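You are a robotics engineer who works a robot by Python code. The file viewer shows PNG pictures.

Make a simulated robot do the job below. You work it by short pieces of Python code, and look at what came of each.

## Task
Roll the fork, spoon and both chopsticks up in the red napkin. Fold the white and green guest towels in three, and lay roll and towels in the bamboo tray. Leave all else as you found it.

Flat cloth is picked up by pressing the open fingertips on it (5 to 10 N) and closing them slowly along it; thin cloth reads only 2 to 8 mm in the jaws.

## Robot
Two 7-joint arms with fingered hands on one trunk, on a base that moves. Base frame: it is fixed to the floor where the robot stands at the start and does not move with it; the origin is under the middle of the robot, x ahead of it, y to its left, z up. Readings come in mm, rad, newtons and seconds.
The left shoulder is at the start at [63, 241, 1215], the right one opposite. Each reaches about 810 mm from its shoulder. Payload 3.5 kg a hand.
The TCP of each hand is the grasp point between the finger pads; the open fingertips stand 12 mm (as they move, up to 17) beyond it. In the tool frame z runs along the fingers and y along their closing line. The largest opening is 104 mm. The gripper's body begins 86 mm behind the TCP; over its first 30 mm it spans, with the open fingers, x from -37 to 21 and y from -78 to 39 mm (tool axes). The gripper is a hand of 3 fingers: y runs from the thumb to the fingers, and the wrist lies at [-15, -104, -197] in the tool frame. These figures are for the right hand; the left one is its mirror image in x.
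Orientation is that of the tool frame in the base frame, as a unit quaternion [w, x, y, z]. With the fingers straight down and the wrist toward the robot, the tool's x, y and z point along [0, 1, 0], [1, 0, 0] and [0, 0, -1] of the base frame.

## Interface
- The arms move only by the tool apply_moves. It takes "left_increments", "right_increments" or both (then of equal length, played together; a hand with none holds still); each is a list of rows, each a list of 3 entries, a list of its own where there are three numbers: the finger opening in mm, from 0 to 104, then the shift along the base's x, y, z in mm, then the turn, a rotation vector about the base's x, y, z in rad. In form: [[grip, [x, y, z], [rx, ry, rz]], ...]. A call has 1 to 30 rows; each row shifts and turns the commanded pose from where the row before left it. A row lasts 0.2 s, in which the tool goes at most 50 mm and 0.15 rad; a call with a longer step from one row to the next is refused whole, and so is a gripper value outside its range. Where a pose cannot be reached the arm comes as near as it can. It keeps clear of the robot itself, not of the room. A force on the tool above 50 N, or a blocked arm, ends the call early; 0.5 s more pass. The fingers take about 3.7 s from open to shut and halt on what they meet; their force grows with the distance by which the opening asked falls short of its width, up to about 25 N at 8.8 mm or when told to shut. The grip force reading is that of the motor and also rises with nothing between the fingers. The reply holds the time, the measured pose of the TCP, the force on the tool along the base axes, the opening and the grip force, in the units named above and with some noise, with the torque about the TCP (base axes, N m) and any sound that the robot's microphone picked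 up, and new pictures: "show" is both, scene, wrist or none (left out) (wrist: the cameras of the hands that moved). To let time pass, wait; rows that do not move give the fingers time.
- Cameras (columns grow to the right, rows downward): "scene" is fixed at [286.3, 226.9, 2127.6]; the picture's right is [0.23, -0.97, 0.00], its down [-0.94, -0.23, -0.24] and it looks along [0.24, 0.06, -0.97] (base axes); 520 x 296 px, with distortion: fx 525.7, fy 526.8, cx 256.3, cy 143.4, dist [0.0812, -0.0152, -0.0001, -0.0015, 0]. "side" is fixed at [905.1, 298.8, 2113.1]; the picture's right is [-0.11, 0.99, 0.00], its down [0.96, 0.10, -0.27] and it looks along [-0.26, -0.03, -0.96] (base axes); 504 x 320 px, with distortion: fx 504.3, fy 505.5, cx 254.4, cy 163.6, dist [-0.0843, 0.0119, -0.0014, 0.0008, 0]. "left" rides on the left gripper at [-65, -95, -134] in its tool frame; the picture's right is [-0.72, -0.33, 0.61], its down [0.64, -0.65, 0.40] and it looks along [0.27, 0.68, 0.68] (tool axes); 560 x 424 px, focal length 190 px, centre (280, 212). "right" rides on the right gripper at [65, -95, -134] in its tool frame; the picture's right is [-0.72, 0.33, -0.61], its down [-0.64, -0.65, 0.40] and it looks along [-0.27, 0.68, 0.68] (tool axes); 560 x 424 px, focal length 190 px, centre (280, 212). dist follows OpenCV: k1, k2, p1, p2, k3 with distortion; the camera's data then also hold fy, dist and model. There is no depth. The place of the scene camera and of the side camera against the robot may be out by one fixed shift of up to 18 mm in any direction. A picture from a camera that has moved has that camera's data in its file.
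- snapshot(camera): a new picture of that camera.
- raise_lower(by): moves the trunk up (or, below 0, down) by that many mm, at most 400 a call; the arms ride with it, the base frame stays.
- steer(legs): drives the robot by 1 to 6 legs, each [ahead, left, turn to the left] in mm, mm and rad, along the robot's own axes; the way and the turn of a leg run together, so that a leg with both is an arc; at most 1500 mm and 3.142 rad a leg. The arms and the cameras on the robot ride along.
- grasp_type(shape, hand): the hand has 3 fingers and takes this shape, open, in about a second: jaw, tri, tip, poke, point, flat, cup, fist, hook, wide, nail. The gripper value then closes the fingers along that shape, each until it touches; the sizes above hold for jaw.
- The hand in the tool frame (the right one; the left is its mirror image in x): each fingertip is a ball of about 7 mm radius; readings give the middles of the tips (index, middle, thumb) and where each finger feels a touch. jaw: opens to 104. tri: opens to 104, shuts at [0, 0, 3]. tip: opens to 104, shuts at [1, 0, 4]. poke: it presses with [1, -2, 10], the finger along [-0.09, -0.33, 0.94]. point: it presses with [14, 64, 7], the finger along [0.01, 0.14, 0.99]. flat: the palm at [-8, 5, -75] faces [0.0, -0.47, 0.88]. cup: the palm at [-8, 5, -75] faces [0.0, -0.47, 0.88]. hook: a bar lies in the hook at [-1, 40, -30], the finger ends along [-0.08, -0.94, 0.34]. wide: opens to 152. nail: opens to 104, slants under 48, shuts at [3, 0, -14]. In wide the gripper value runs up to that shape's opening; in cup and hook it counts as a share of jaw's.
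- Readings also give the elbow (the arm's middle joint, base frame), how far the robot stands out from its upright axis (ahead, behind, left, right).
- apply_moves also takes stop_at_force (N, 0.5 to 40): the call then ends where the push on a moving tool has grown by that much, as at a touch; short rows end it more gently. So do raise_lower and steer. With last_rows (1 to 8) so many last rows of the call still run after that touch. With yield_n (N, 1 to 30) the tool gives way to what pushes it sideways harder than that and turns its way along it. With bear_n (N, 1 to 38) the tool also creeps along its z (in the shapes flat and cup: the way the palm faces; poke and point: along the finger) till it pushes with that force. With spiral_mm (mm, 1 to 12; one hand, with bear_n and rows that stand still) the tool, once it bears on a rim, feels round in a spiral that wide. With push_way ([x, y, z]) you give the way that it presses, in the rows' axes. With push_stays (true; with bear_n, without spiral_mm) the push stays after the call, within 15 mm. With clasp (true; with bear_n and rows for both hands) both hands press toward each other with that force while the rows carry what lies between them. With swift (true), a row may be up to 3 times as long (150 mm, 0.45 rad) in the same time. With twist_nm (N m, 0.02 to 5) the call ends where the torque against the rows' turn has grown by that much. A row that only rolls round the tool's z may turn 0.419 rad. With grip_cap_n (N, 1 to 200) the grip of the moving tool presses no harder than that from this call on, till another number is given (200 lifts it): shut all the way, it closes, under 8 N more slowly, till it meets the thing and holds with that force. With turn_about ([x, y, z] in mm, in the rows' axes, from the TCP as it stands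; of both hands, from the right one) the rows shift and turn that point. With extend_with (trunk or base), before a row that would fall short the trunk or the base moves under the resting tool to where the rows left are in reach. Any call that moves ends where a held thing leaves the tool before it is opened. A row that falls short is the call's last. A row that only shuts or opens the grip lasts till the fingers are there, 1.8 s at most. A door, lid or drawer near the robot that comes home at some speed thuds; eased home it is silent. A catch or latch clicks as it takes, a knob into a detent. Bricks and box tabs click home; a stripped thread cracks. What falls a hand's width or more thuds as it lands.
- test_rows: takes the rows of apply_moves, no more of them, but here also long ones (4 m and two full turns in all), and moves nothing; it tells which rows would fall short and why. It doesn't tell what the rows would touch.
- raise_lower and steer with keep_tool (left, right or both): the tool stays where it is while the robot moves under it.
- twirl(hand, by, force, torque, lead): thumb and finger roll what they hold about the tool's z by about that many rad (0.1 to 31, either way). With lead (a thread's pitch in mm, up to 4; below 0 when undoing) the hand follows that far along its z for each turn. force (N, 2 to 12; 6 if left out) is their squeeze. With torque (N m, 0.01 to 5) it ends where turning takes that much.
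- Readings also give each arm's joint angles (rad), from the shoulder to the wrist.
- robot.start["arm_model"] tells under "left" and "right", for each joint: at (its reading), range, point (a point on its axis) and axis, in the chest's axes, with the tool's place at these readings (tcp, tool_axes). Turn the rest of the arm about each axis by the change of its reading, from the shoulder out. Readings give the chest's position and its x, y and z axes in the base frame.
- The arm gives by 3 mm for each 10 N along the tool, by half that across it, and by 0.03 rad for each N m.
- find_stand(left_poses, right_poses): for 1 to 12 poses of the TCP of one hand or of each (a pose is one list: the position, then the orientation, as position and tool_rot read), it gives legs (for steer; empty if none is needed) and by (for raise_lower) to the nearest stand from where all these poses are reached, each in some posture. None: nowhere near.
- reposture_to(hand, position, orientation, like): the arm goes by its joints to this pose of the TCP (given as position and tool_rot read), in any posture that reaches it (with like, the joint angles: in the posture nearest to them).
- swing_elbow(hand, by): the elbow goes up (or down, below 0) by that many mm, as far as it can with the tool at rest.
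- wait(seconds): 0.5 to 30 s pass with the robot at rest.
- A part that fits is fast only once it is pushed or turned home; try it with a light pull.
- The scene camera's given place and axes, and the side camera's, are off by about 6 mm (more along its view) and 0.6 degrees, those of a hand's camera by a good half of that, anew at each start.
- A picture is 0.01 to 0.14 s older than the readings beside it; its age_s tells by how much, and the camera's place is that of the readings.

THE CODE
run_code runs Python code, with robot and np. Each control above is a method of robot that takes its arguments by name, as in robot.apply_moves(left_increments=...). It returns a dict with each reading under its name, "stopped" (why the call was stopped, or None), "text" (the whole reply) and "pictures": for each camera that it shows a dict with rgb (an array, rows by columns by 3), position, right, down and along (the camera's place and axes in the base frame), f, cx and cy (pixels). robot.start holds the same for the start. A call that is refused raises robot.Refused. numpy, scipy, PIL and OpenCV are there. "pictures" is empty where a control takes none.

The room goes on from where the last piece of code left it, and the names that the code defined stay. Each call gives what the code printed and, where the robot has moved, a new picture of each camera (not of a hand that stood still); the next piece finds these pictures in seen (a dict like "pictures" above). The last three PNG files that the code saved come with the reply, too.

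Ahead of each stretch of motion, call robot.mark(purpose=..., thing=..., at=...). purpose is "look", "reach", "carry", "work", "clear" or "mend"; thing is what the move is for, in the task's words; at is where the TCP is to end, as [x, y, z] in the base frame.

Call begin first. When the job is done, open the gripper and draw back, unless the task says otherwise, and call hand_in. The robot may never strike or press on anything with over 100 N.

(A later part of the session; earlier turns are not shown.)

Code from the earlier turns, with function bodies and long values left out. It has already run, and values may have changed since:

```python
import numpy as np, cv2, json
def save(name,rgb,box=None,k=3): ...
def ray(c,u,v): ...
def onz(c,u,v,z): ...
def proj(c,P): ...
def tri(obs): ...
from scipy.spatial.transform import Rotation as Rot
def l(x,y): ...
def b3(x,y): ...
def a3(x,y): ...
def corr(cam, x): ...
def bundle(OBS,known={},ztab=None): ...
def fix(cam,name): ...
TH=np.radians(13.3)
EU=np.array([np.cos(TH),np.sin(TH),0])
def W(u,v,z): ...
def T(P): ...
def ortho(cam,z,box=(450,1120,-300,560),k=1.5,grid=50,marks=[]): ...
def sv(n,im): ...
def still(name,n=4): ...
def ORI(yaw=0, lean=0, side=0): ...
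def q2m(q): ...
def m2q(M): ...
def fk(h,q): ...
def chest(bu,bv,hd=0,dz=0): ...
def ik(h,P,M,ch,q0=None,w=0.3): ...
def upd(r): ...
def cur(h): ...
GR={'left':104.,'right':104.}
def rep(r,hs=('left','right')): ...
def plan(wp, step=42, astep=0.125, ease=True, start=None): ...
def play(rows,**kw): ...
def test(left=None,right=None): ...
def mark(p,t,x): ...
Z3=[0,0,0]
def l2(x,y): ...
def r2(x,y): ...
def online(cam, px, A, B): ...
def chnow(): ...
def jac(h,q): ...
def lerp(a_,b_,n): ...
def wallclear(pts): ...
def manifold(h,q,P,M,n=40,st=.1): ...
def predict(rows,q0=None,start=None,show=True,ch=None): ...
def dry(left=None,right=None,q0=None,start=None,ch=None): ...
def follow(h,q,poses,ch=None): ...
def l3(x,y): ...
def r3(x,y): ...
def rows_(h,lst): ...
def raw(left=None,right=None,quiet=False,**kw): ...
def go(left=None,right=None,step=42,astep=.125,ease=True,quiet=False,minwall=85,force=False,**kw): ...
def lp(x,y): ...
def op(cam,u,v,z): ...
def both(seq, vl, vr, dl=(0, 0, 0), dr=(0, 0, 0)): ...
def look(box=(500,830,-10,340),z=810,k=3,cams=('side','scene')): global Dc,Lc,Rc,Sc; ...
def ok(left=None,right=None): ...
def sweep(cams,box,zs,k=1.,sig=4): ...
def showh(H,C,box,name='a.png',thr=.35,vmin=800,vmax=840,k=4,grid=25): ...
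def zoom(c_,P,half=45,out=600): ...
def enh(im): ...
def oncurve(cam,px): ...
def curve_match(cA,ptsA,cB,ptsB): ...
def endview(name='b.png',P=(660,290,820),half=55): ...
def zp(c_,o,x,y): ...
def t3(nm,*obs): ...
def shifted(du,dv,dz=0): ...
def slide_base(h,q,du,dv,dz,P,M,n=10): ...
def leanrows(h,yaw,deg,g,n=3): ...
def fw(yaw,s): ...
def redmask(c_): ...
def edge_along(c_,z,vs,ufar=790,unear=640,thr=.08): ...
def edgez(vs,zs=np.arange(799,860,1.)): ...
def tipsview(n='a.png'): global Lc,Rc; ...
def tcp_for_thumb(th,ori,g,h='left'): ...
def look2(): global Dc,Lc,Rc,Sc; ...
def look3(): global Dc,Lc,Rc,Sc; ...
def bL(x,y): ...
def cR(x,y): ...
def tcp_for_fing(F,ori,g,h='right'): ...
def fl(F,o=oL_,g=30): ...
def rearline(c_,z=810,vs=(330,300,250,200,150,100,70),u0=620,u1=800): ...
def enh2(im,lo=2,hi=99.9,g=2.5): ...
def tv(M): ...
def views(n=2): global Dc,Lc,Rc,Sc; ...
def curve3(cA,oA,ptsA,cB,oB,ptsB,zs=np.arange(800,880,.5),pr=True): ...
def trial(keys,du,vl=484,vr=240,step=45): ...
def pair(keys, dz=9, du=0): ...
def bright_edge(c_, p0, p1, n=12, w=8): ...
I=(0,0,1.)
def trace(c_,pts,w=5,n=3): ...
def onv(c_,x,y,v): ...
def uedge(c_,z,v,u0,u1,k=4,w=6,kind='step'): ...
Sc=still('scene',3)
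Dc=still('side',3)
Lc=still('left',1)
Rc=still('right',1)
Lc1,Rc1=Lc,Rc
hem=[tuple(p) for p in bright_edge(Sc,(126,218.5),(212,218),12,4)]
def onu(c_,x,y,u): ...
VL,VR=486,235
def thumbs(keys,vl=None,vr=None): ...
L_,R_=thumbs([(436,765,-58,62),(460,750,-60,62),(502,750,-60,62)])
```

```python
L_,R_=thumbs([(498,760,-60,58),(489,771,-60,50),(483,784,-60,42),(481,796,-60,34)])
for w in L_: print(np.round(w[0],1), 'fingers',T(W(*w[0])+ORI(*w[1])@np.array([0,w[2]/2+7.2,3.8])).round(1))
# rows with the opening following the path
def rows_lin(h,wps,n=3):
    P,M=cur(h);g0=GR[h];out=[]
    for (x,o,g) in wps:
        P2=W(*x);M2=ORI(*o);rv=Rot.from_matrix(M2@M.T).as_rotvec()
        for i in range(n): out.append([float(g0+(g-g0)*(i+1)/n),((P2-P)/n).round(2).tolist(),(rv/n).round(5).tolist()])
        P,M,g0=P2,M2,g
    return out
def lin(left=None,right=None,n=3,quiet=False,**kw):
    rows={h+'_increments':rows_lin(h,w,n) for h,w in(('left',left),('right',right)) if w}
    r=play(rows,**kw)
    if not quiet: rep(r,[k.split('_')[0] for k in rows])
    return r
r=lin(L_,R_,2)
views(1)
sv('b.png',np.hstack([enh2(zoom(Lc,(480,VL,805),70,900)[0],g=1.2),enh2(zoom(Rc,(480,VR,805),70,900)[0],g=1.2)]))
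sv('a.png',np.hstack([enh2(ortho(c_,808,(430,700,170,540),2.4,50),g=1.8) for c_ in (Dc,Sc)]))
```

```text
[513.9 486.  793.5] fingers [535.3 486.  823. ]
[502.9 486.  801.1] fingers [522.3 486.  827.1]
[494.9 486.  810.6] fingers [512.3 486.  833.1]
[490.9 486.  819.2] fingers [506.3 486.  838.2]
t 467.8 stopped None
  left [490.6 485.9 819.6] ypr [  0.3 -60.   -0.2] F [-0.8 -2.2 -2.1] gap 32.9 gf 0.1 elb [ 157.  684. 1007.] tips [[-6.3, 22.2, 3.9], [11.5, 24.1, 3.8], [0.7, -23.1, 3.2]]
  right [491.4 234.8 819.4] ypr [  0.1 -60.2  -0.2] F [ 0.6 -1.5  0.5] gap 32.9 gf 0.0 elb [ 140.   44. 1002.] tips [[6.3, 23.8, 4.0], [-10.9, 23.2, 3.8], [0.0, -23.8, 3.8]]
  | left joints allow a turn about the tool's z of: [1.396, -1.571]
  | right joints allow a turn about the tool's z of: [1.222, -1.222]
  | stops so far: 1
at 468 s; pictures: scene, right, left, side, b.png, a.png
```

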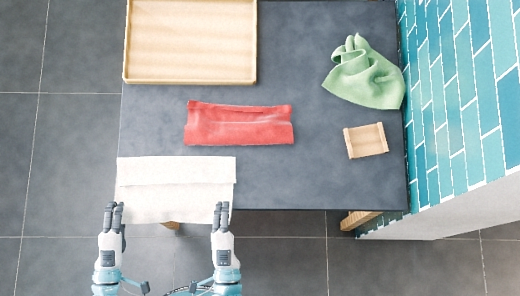

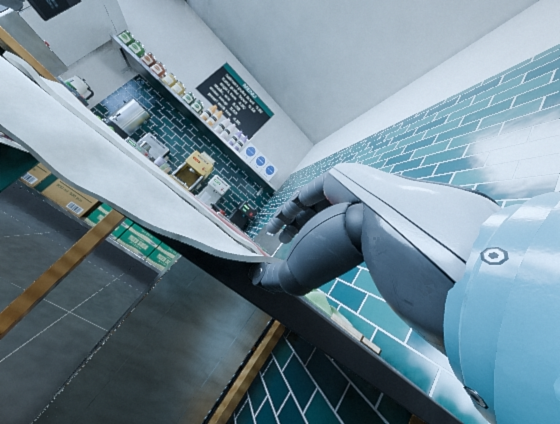

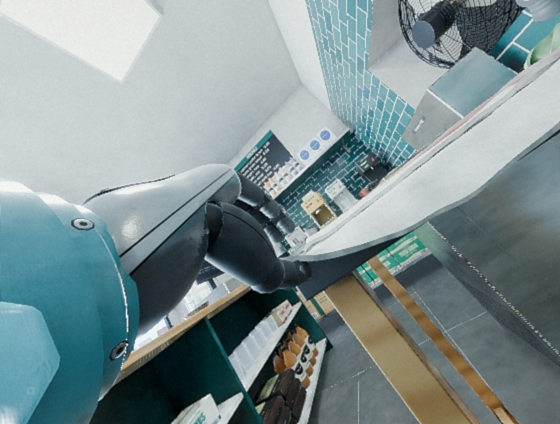

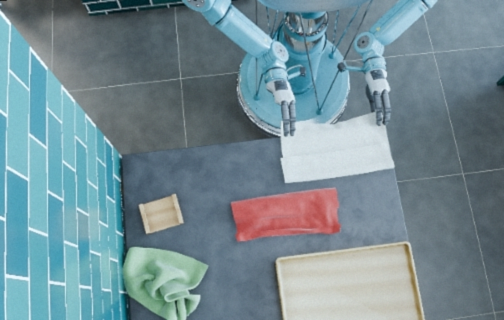

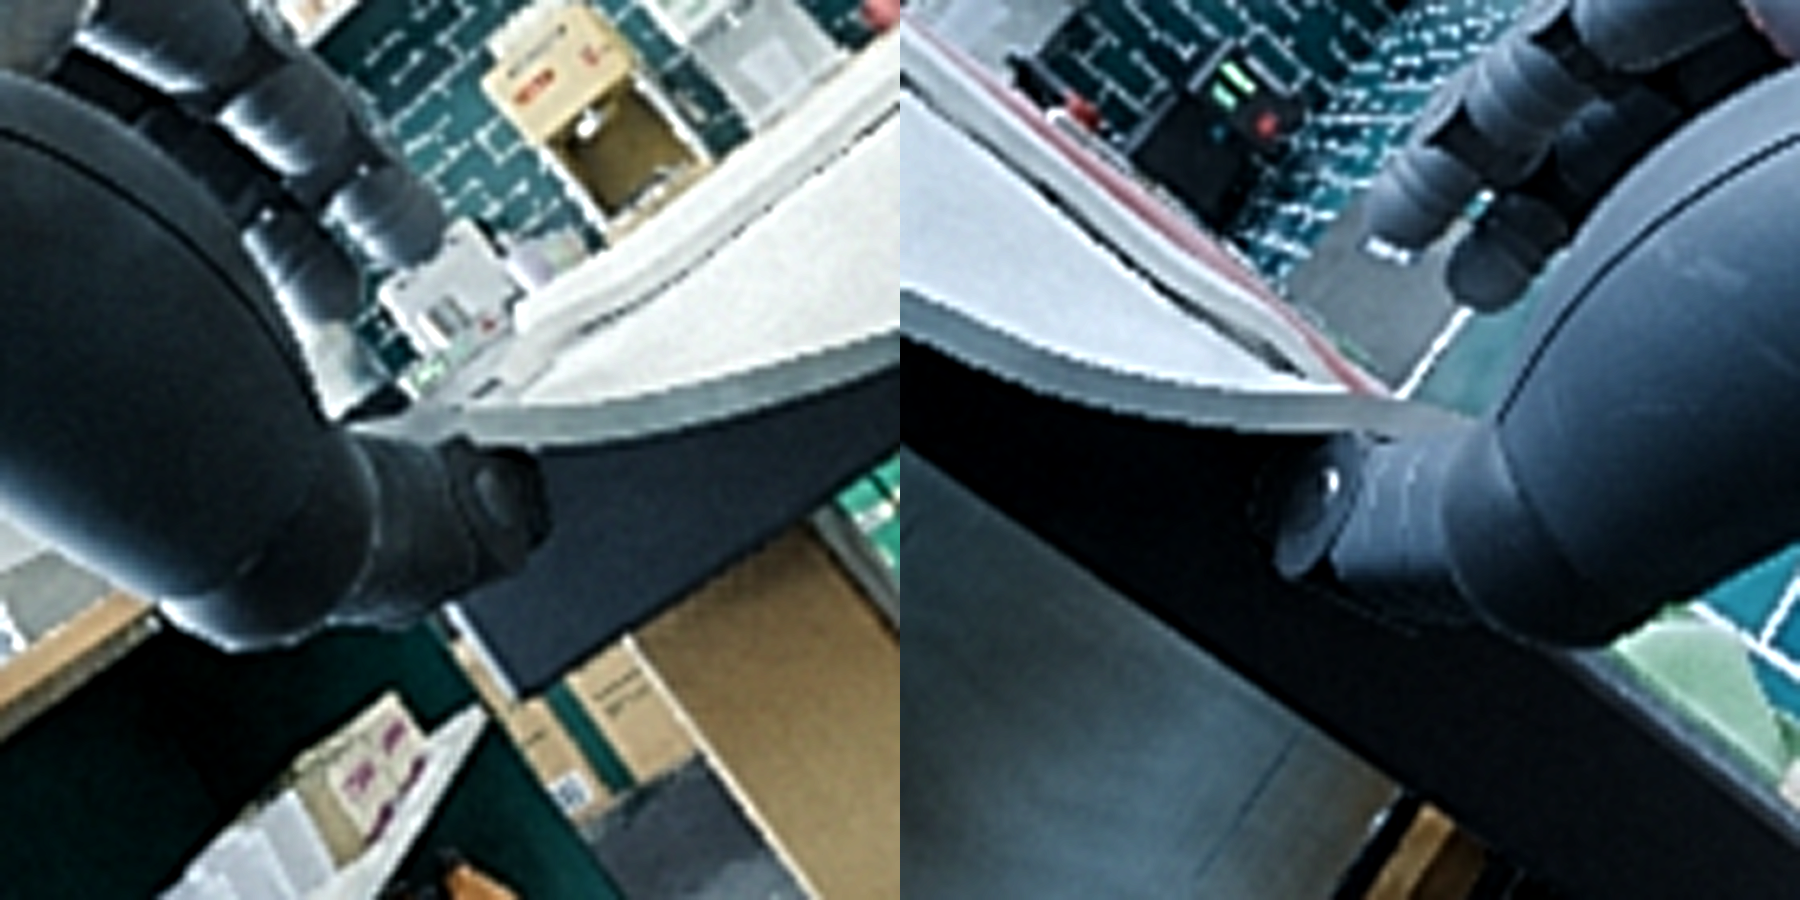

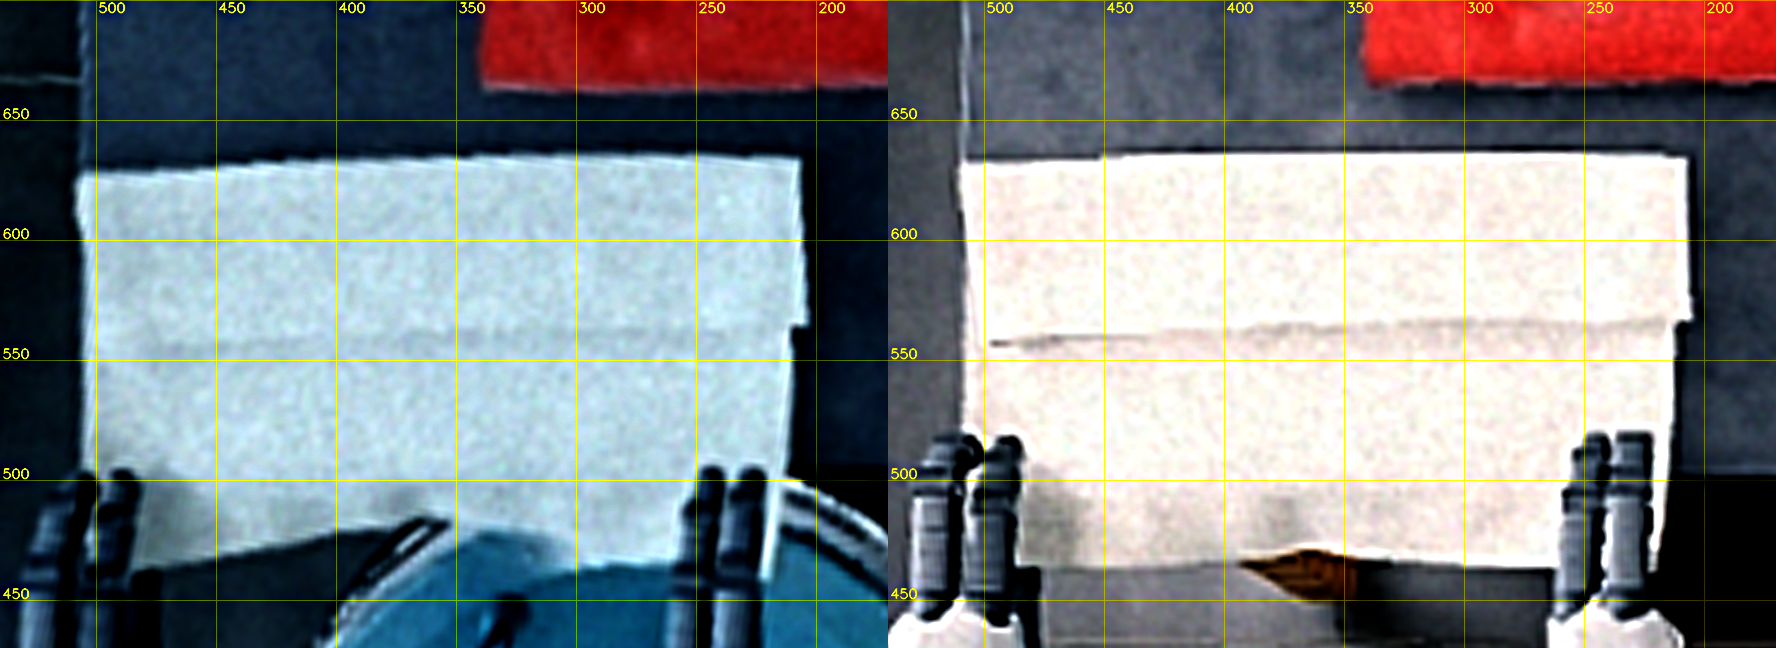

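```python
L_,R_=thumbs([(481.5,798,-60,20),(482.5,800,-60,8),(483,801,-60,0)])
r=lin(L_,R_,2,grip_cap_n=15,quiet=True)
r=raw(left=[(0,Z3)]*2,right=[(0,Z3)]*2)
assert r['left_grip_force']>12 and r['right_grip_force']>12
keys=[(496,836,-42),(519,857,-22),(551,864,-2),(579,857,14),(596,842,24)]
L_=[((u,VL,z),(0,l,0),0) for u,z,l in keys]
R_=[((u+8*i/4,VR-i*.8,z+(2 if 0<i<4 else 0)),(0,l,0),0) for i,(u,z,l) in enumerate(keys)]
mark('work','white guest towel',R_[-1][0])
r=go(left=L_,right=R_,step=14,astep=.09)
views(2)
sv('a.png',np.hstack([enh2(ortho(c_,815,(430,700,170,540),2.4,50),g=1.8) for c_ in (Dc,Sc)]))
sv('b.png',np.hstack([enh2(Lc['rgb'][60:424,240:560].repeat(3,0).repeat(3,1),g=2),enh2(Rc['rgb'][60:424,0:320].repeat(3,0).repeat(3,1),g=2)]))
```

```text
t 470.6 stopped None
  left [484.8 485.5 809.7] ypr [  0.2 -60.2  -0.1] F [-0.8 -1.9 -1.1] gap 0.0 gf 14.5 elb [ 155.  678. 1005.] tips [[-6.5, 3.4, 3.7], [10.5, 5.2, 5.2], [-0.1, -11.2, 3.8]]
  right [483.7 235.  809.9] ypr [  0.  -59.6  -0.3] F [ 0.7 -1.7  0.9] gap 0.0 gf 15.6 elb [ 137.   47. 1001.] tips [[4.2, 4.9, 5.0], [-10.7, 2.7, 3.9], [-0.1, -11.2, 4.7]]
  | left_mean force: [-0.28, -2.24, -1.15]
  | right_mean force: [1.4, -1.42, 0.98]
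  | left joints allow a turn about the tool's z of: [1.396, -1.396]
  | right joints allow a turn about the tool's z of: [1.222, -1.396]
  | stops so far: 1
  pred left wall 739 err 0.3 minelbz 1008 minwrz 833 lim j1 0.53 elb [ 327.  620. 1077.] q [ 0.75  0.13 -0.63  1.09  0.37 -1.42  0.49]
  pred right wall 381 err 0.1 minelbz 1003 minwrz 834 lim j1 0.46 elb [ 329.  113. 1080.] q [ 0.77  0.06 -0.55  1.02  0.3  -1.41  0.43]
t 475.2 stopped None
  left [596.1 486.3 842. ] ypr [-0.4 24.1 -0.3] F [-0.5  4.3  0.7] gap 0.0 gf 15.1 elb [ 341.  643. 1094.] tips [[-7.2, 0.9, 4.4], [10.1, 2.9, 4.3], [-0.9, -10.4, 4.8]]
  right [604.1 232.4 841.5] ypr [ 0.2 24.1  0.1] F [-1.3  0.3  0.3] gap 0.0 gf 14.7 elb [ 337.   97. 1089.] tips [[10.0, 3.0, 4.6], [-10.1, 0.8, 3.2], [1.3, -9.7, 5.0]]
  | left joints allow a turn about the tool's z of: [0.873, -0.873]
  | right joints allow a turn about the tool's z of: [0.873, -0.873]
  | stops so far: 1
at 475 s; pictures: scene, right, left, side, a.png, b.png
```

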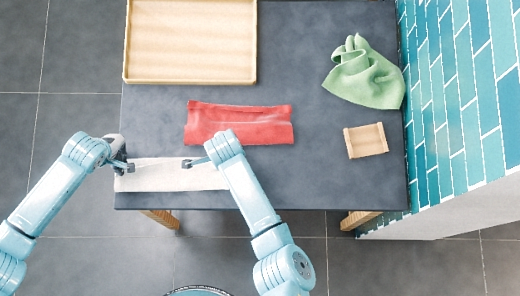

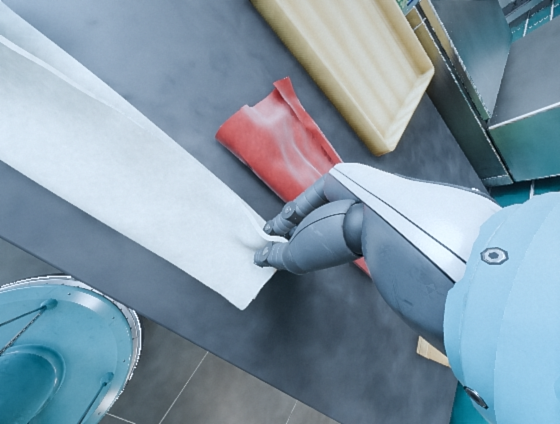

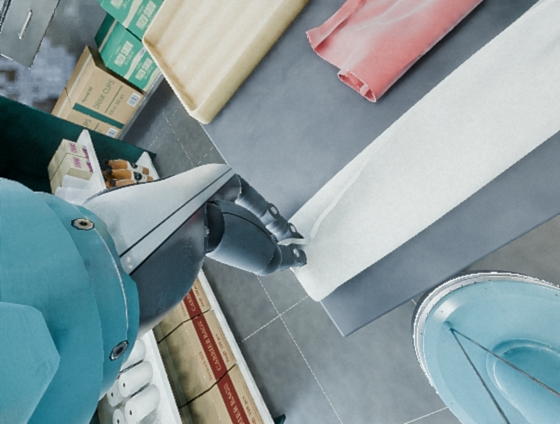

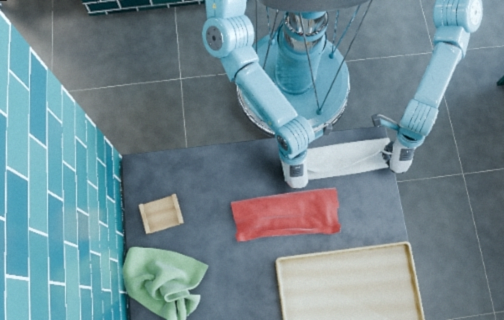

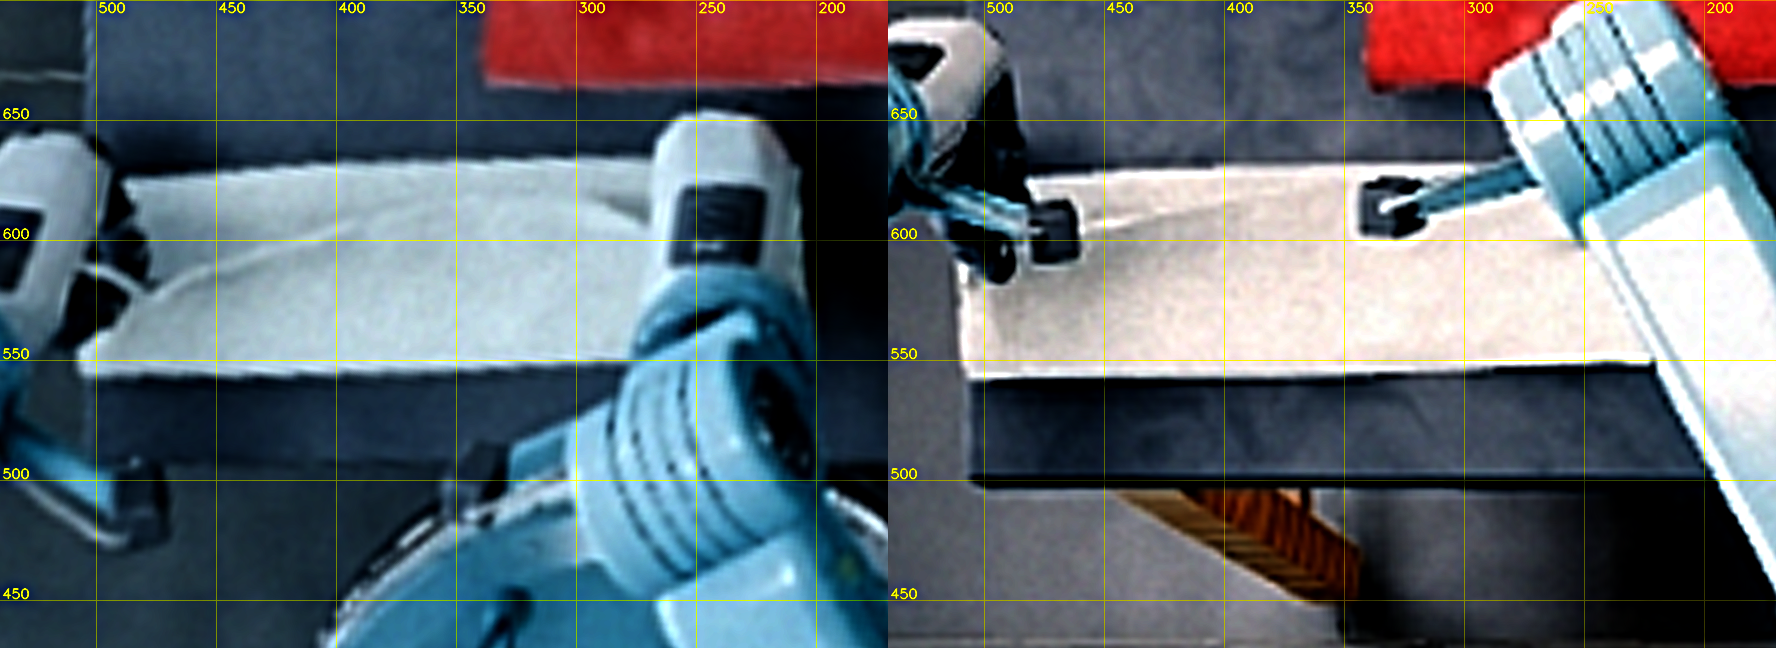

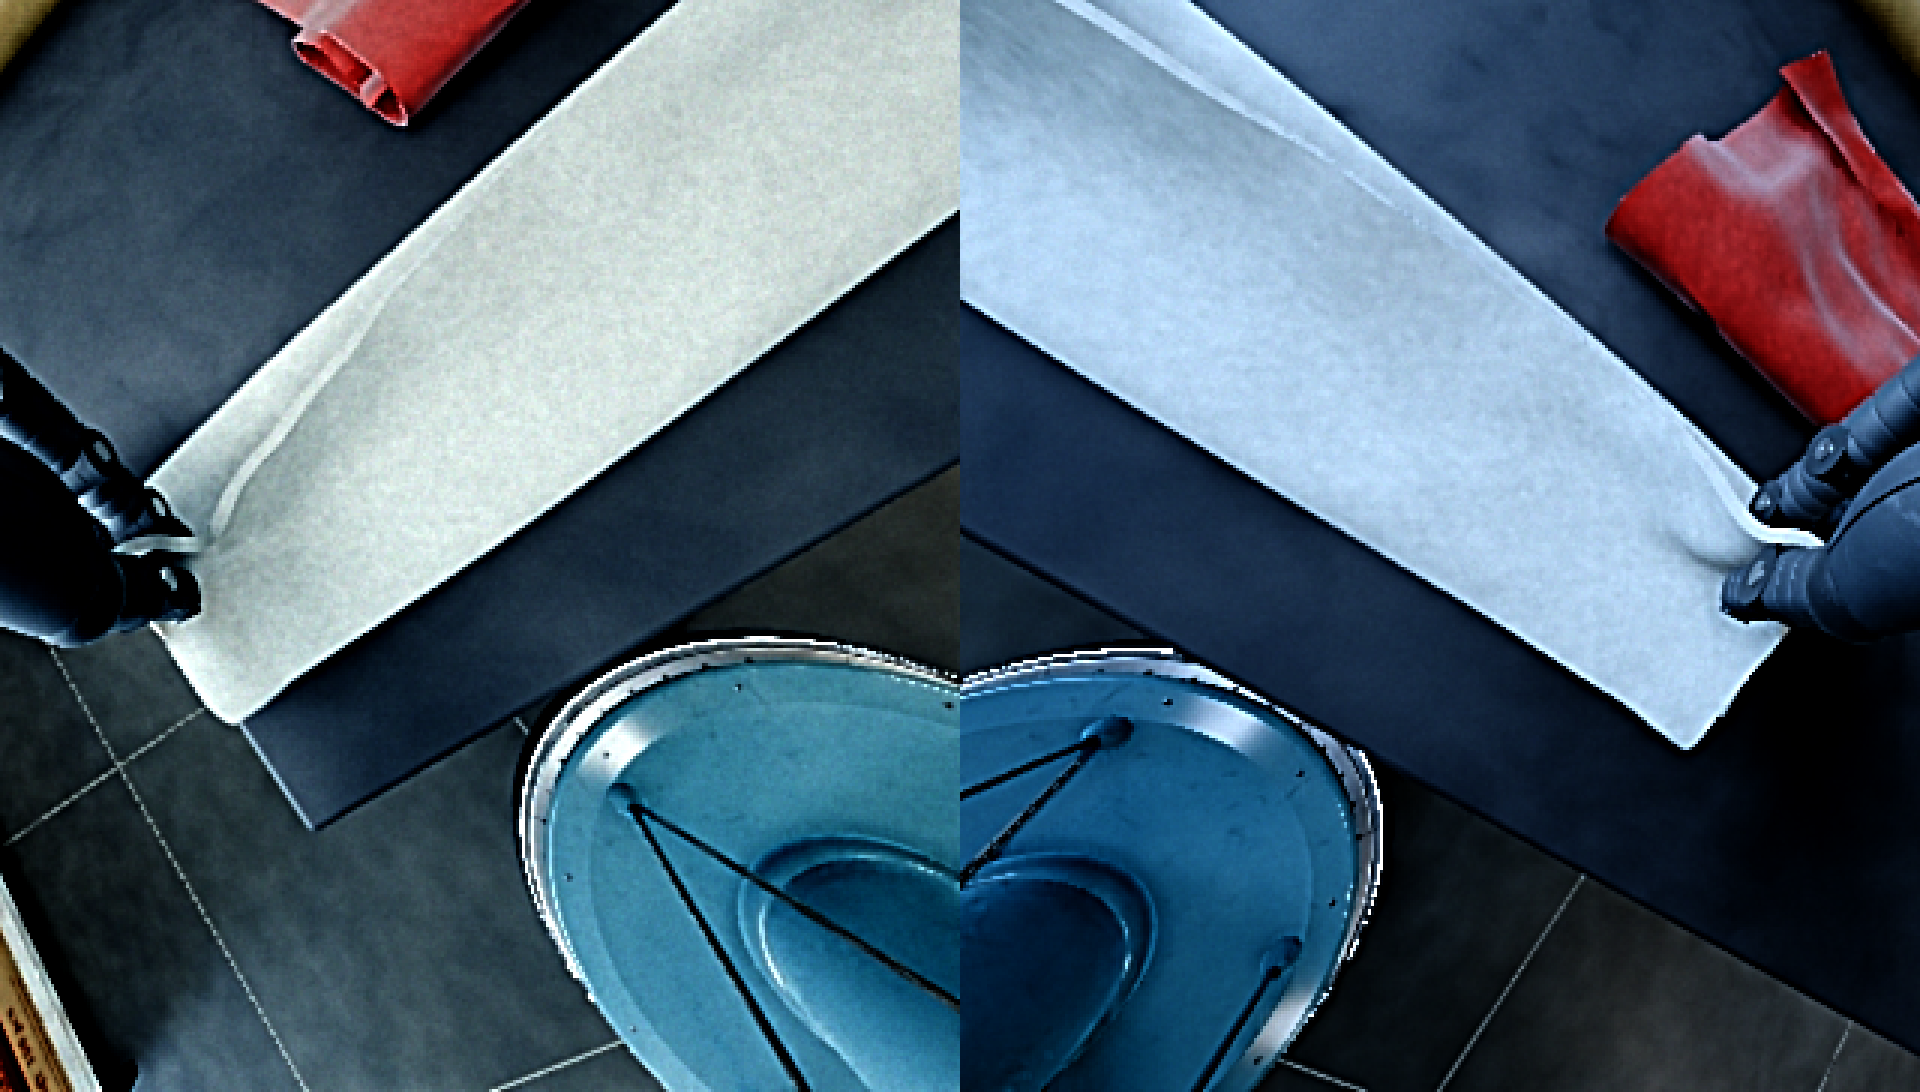

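```python
r=go(left=[((605,VL,839),(0,26,0),0)],right=[((612,232,839),(0,26,0),0)],step=6,quiet=True)
mark('clear','white guest towel',(640,232,880))
rows=[(8,(1,0,1)),(16,(2,0,1)),(22,(3,0,1)),(24,(8,0,1)),(24,(10,0,3)),(24,(8,0,10))]
r=raw(left=rows,right=rows,quiet=True)
r=go(left=[((635,VL,905),(0,8,0),24)],right=[((640,225,905),(0,8,0),24)],step=25)
views(2)
sv('a.png',np.hstack([enh2(ortho(c_,815,(430,700,170,540),2.4,50),g=1.8) for c_ in (Dc,Sc)]))
sv('b.png',np.hstack([enh2(Lc['rgb'][60:424,240:560].repeat(3,0).repeat(3,1),g=2),enh2(Rc['rgb'][60:424,0:320].repeat(3,0).repeat(3,1),g=2)]))
```

```text
pred left wall 738 err 0.1 minelbz 1097 minwrz 1087 lim j1 0.55 elb [ 336.  669. 1097.] q [ 0.83  0.31 -0.86  1.37  0.41 -1.33  0.73]
  pred right wall 345 err 0.2 minelbz 1083 minwrz 1088 lim j1 0.47 elb [ 326.   66. 1083.] q [ 0.77  0.23 -0.7   1.34  0.31 -1.35  0.61]
t 479.7 stopped None
  left [634.  486.2 904.8] ypr [-0.1  8.1  0.1] F [ 0.2  2.1 -0.1] gap 26.2 gf 0.1 elb [ 336.  670. 1096.] tips [[-6.4, 19.6, 3.6], [10.8, 19.5, 4.5], [-0.6, -20.3, 2.9]]
  right [640.  224.6 904.8] ypr [ 0.1  8.  -0. ] F [-0.6  0.  -0.1] gap 22.4 gf 0.1 elb [ 328.   61. 1086.] tips [[5.7, 19.1, 3.9], [-11.0, 18.4, 4.1], [0.8, -19.9, 3.1]]
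  | left joints allow a turn about the tool's z of: [1.396, -1.222]
  | right joints allow a turn about the tool's z of: [1.222, -1.396]
  | stops so far: 1
at 480 s; pictures: scene, right, left, side, a.png, b.png
```

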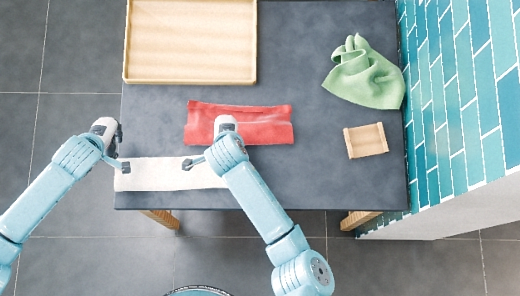

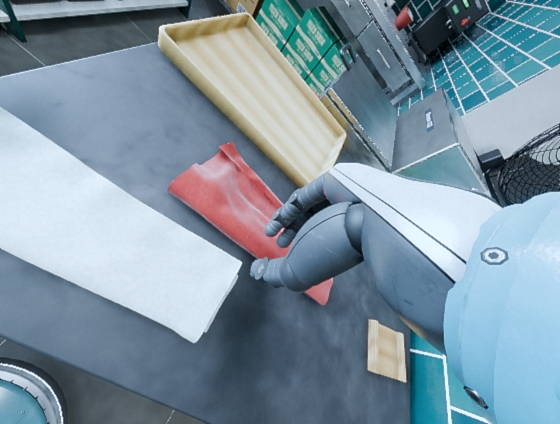

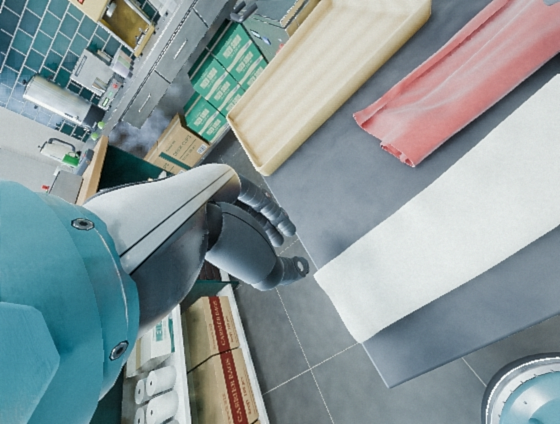

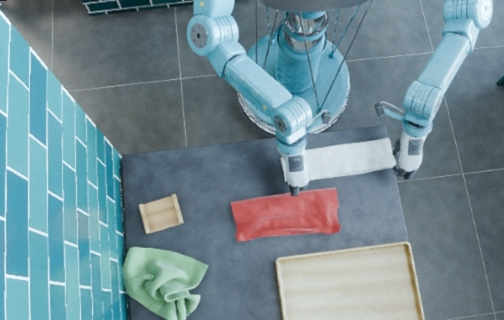

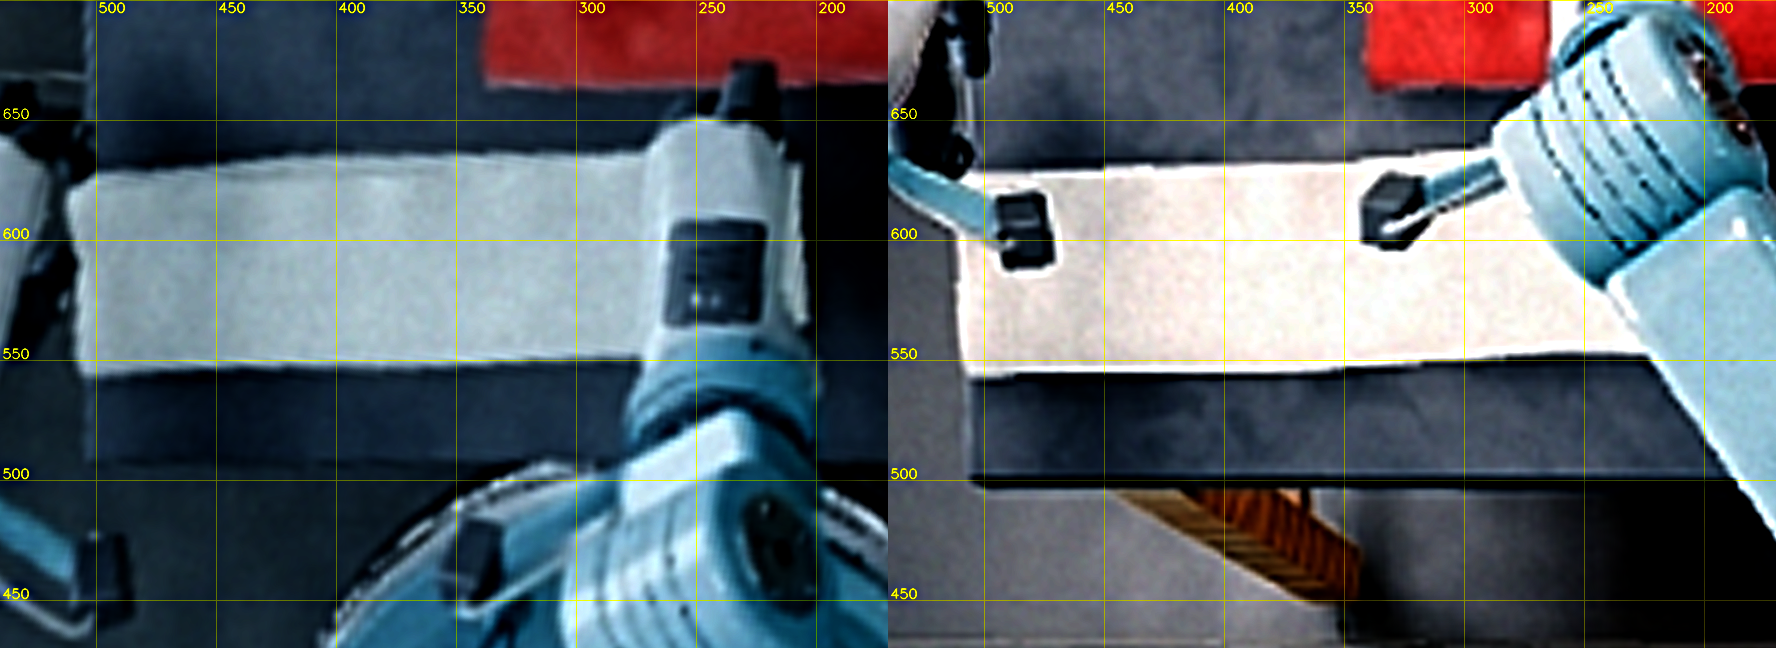

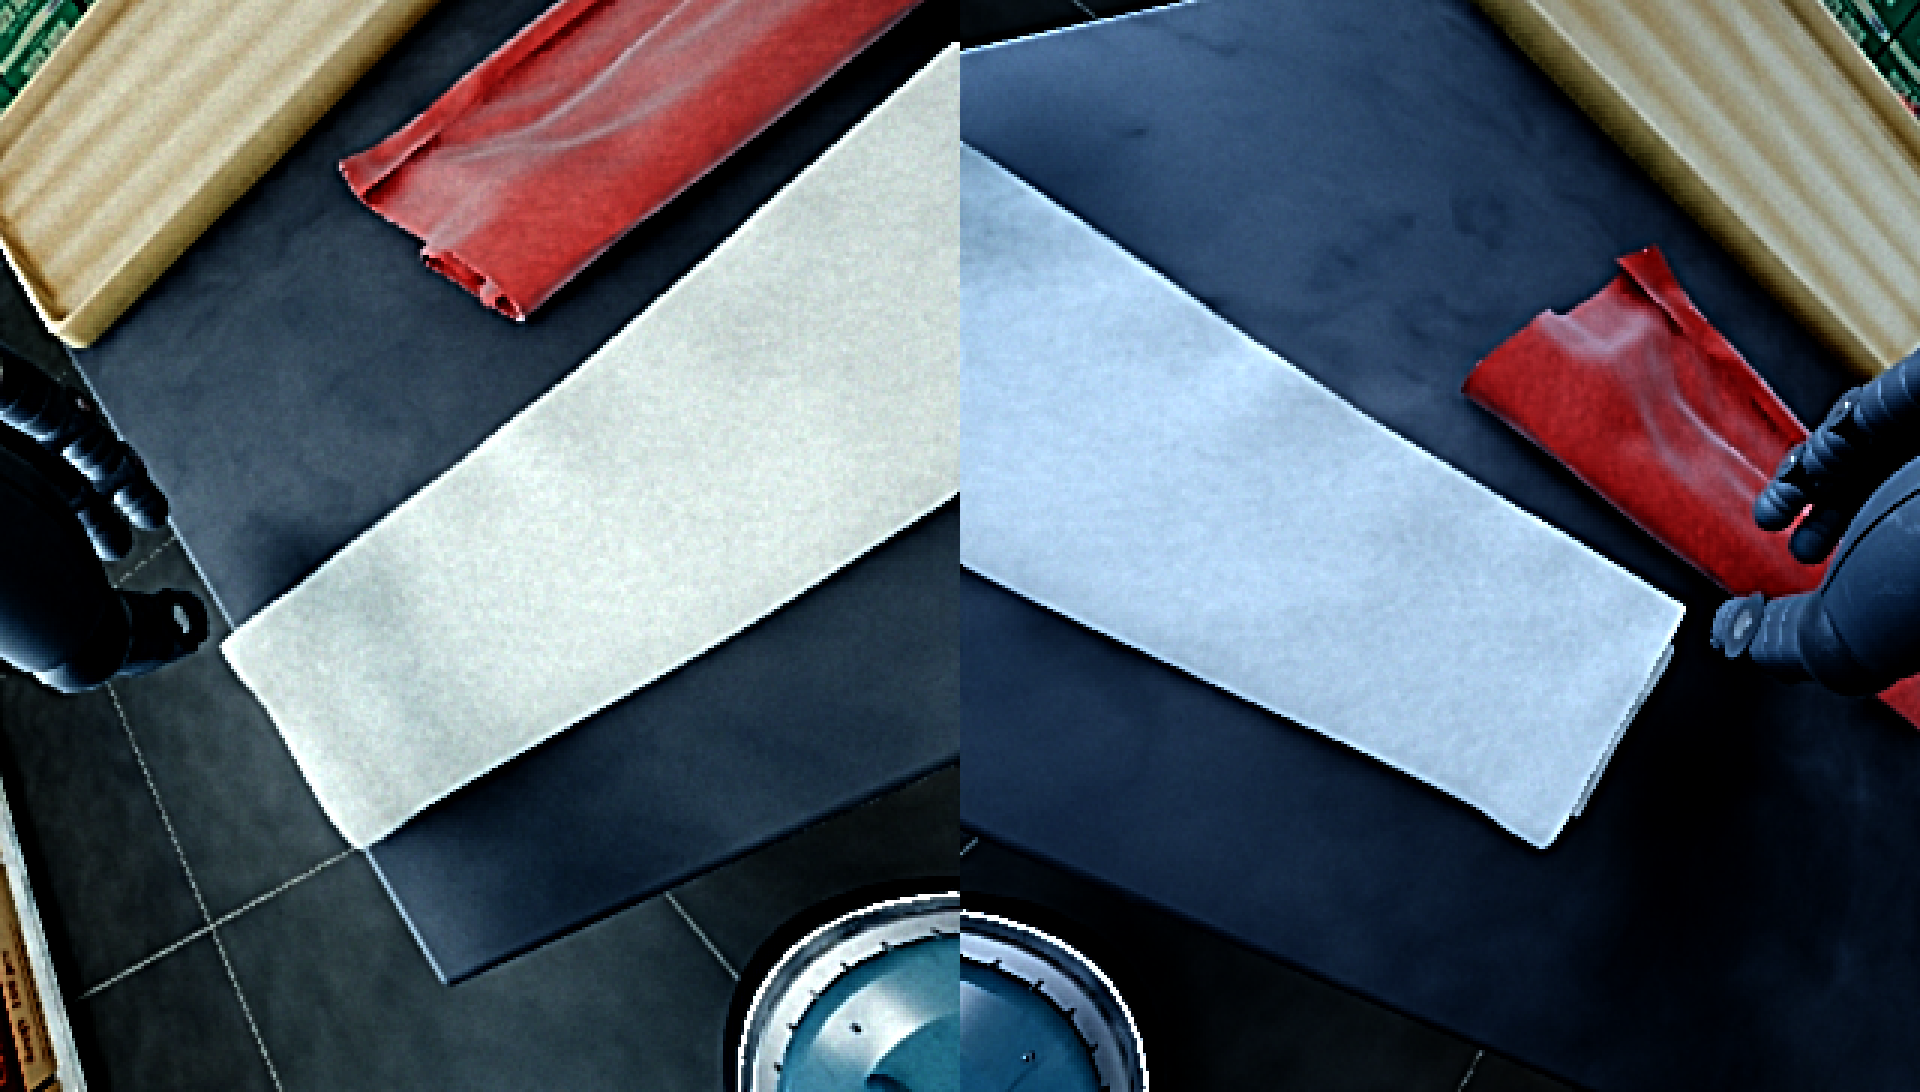

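```python
sv('a.png',np.hstack([enh2(ortho(c_,818,(730,1000,-260,10),3.3,50),g=1.3) for c_ in (still('scene',5),still('side',5))]))
mark('reach','green guest towel',(815,45,905))
r=upd(robot.steer(legs=[[172,-178,0.007]]));rep(r)
b=r['robot x, y, heading'];print(T([b[0],b[1],0]),np.degrees(b[2]-TH))
views(2)
sv('b.png',enh2(zoom(Rc,(850,-110,820),110,1100)[0],g=1.));sv('c.png',enh2(zoom(Lc,(850,-110,820),70,900)[0],g=1.))
```

```text
t 481.8 stopped None
  left [806.  306.1 904.5] ypr [-0.   8.3  0.2] F [ 0.   1.8 -0.4] gap 26.2 gf 0.0 elb [ 507.  488. 1096.] tips [[-6.4, 19.6, 3.6], [10.8, 19.5, 4.5], [-0.6, -20.3, 2.9]]
  right [812.7  44.8 904.7] ypr [ 0.3  8.2 -0. ] F [-0.7 -0.3  0.4] gap 22.4 gf 0.0 elb [ 502. -120. 1086.] tips [[5.7, 19.1, 3.9], [-11.0, 18.4, 4.1], [0.8, -19.9, 3.1]]
  | stops so far: 1
[245.35 177.21   0.  ] 0.16450818557434385
code202:3: RuntimeWarning: invalid value encountered in divide
  f=im.astype(float);a,b=np.percentile(f,lo),np.percentile(f,hi);f=np.clip((f-a)/(b-a),0,1)**g
code202:4: RuntimeWarning: invalid value encountered in cast
  f=f+.8*(f-gaussian_filter(f,(6,6,0)));return (np.clip(f,0,1)*255).astype(np.uint8)
at 482 s; pictures: scene, right, left, side, a.png, b.png, c.png
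```

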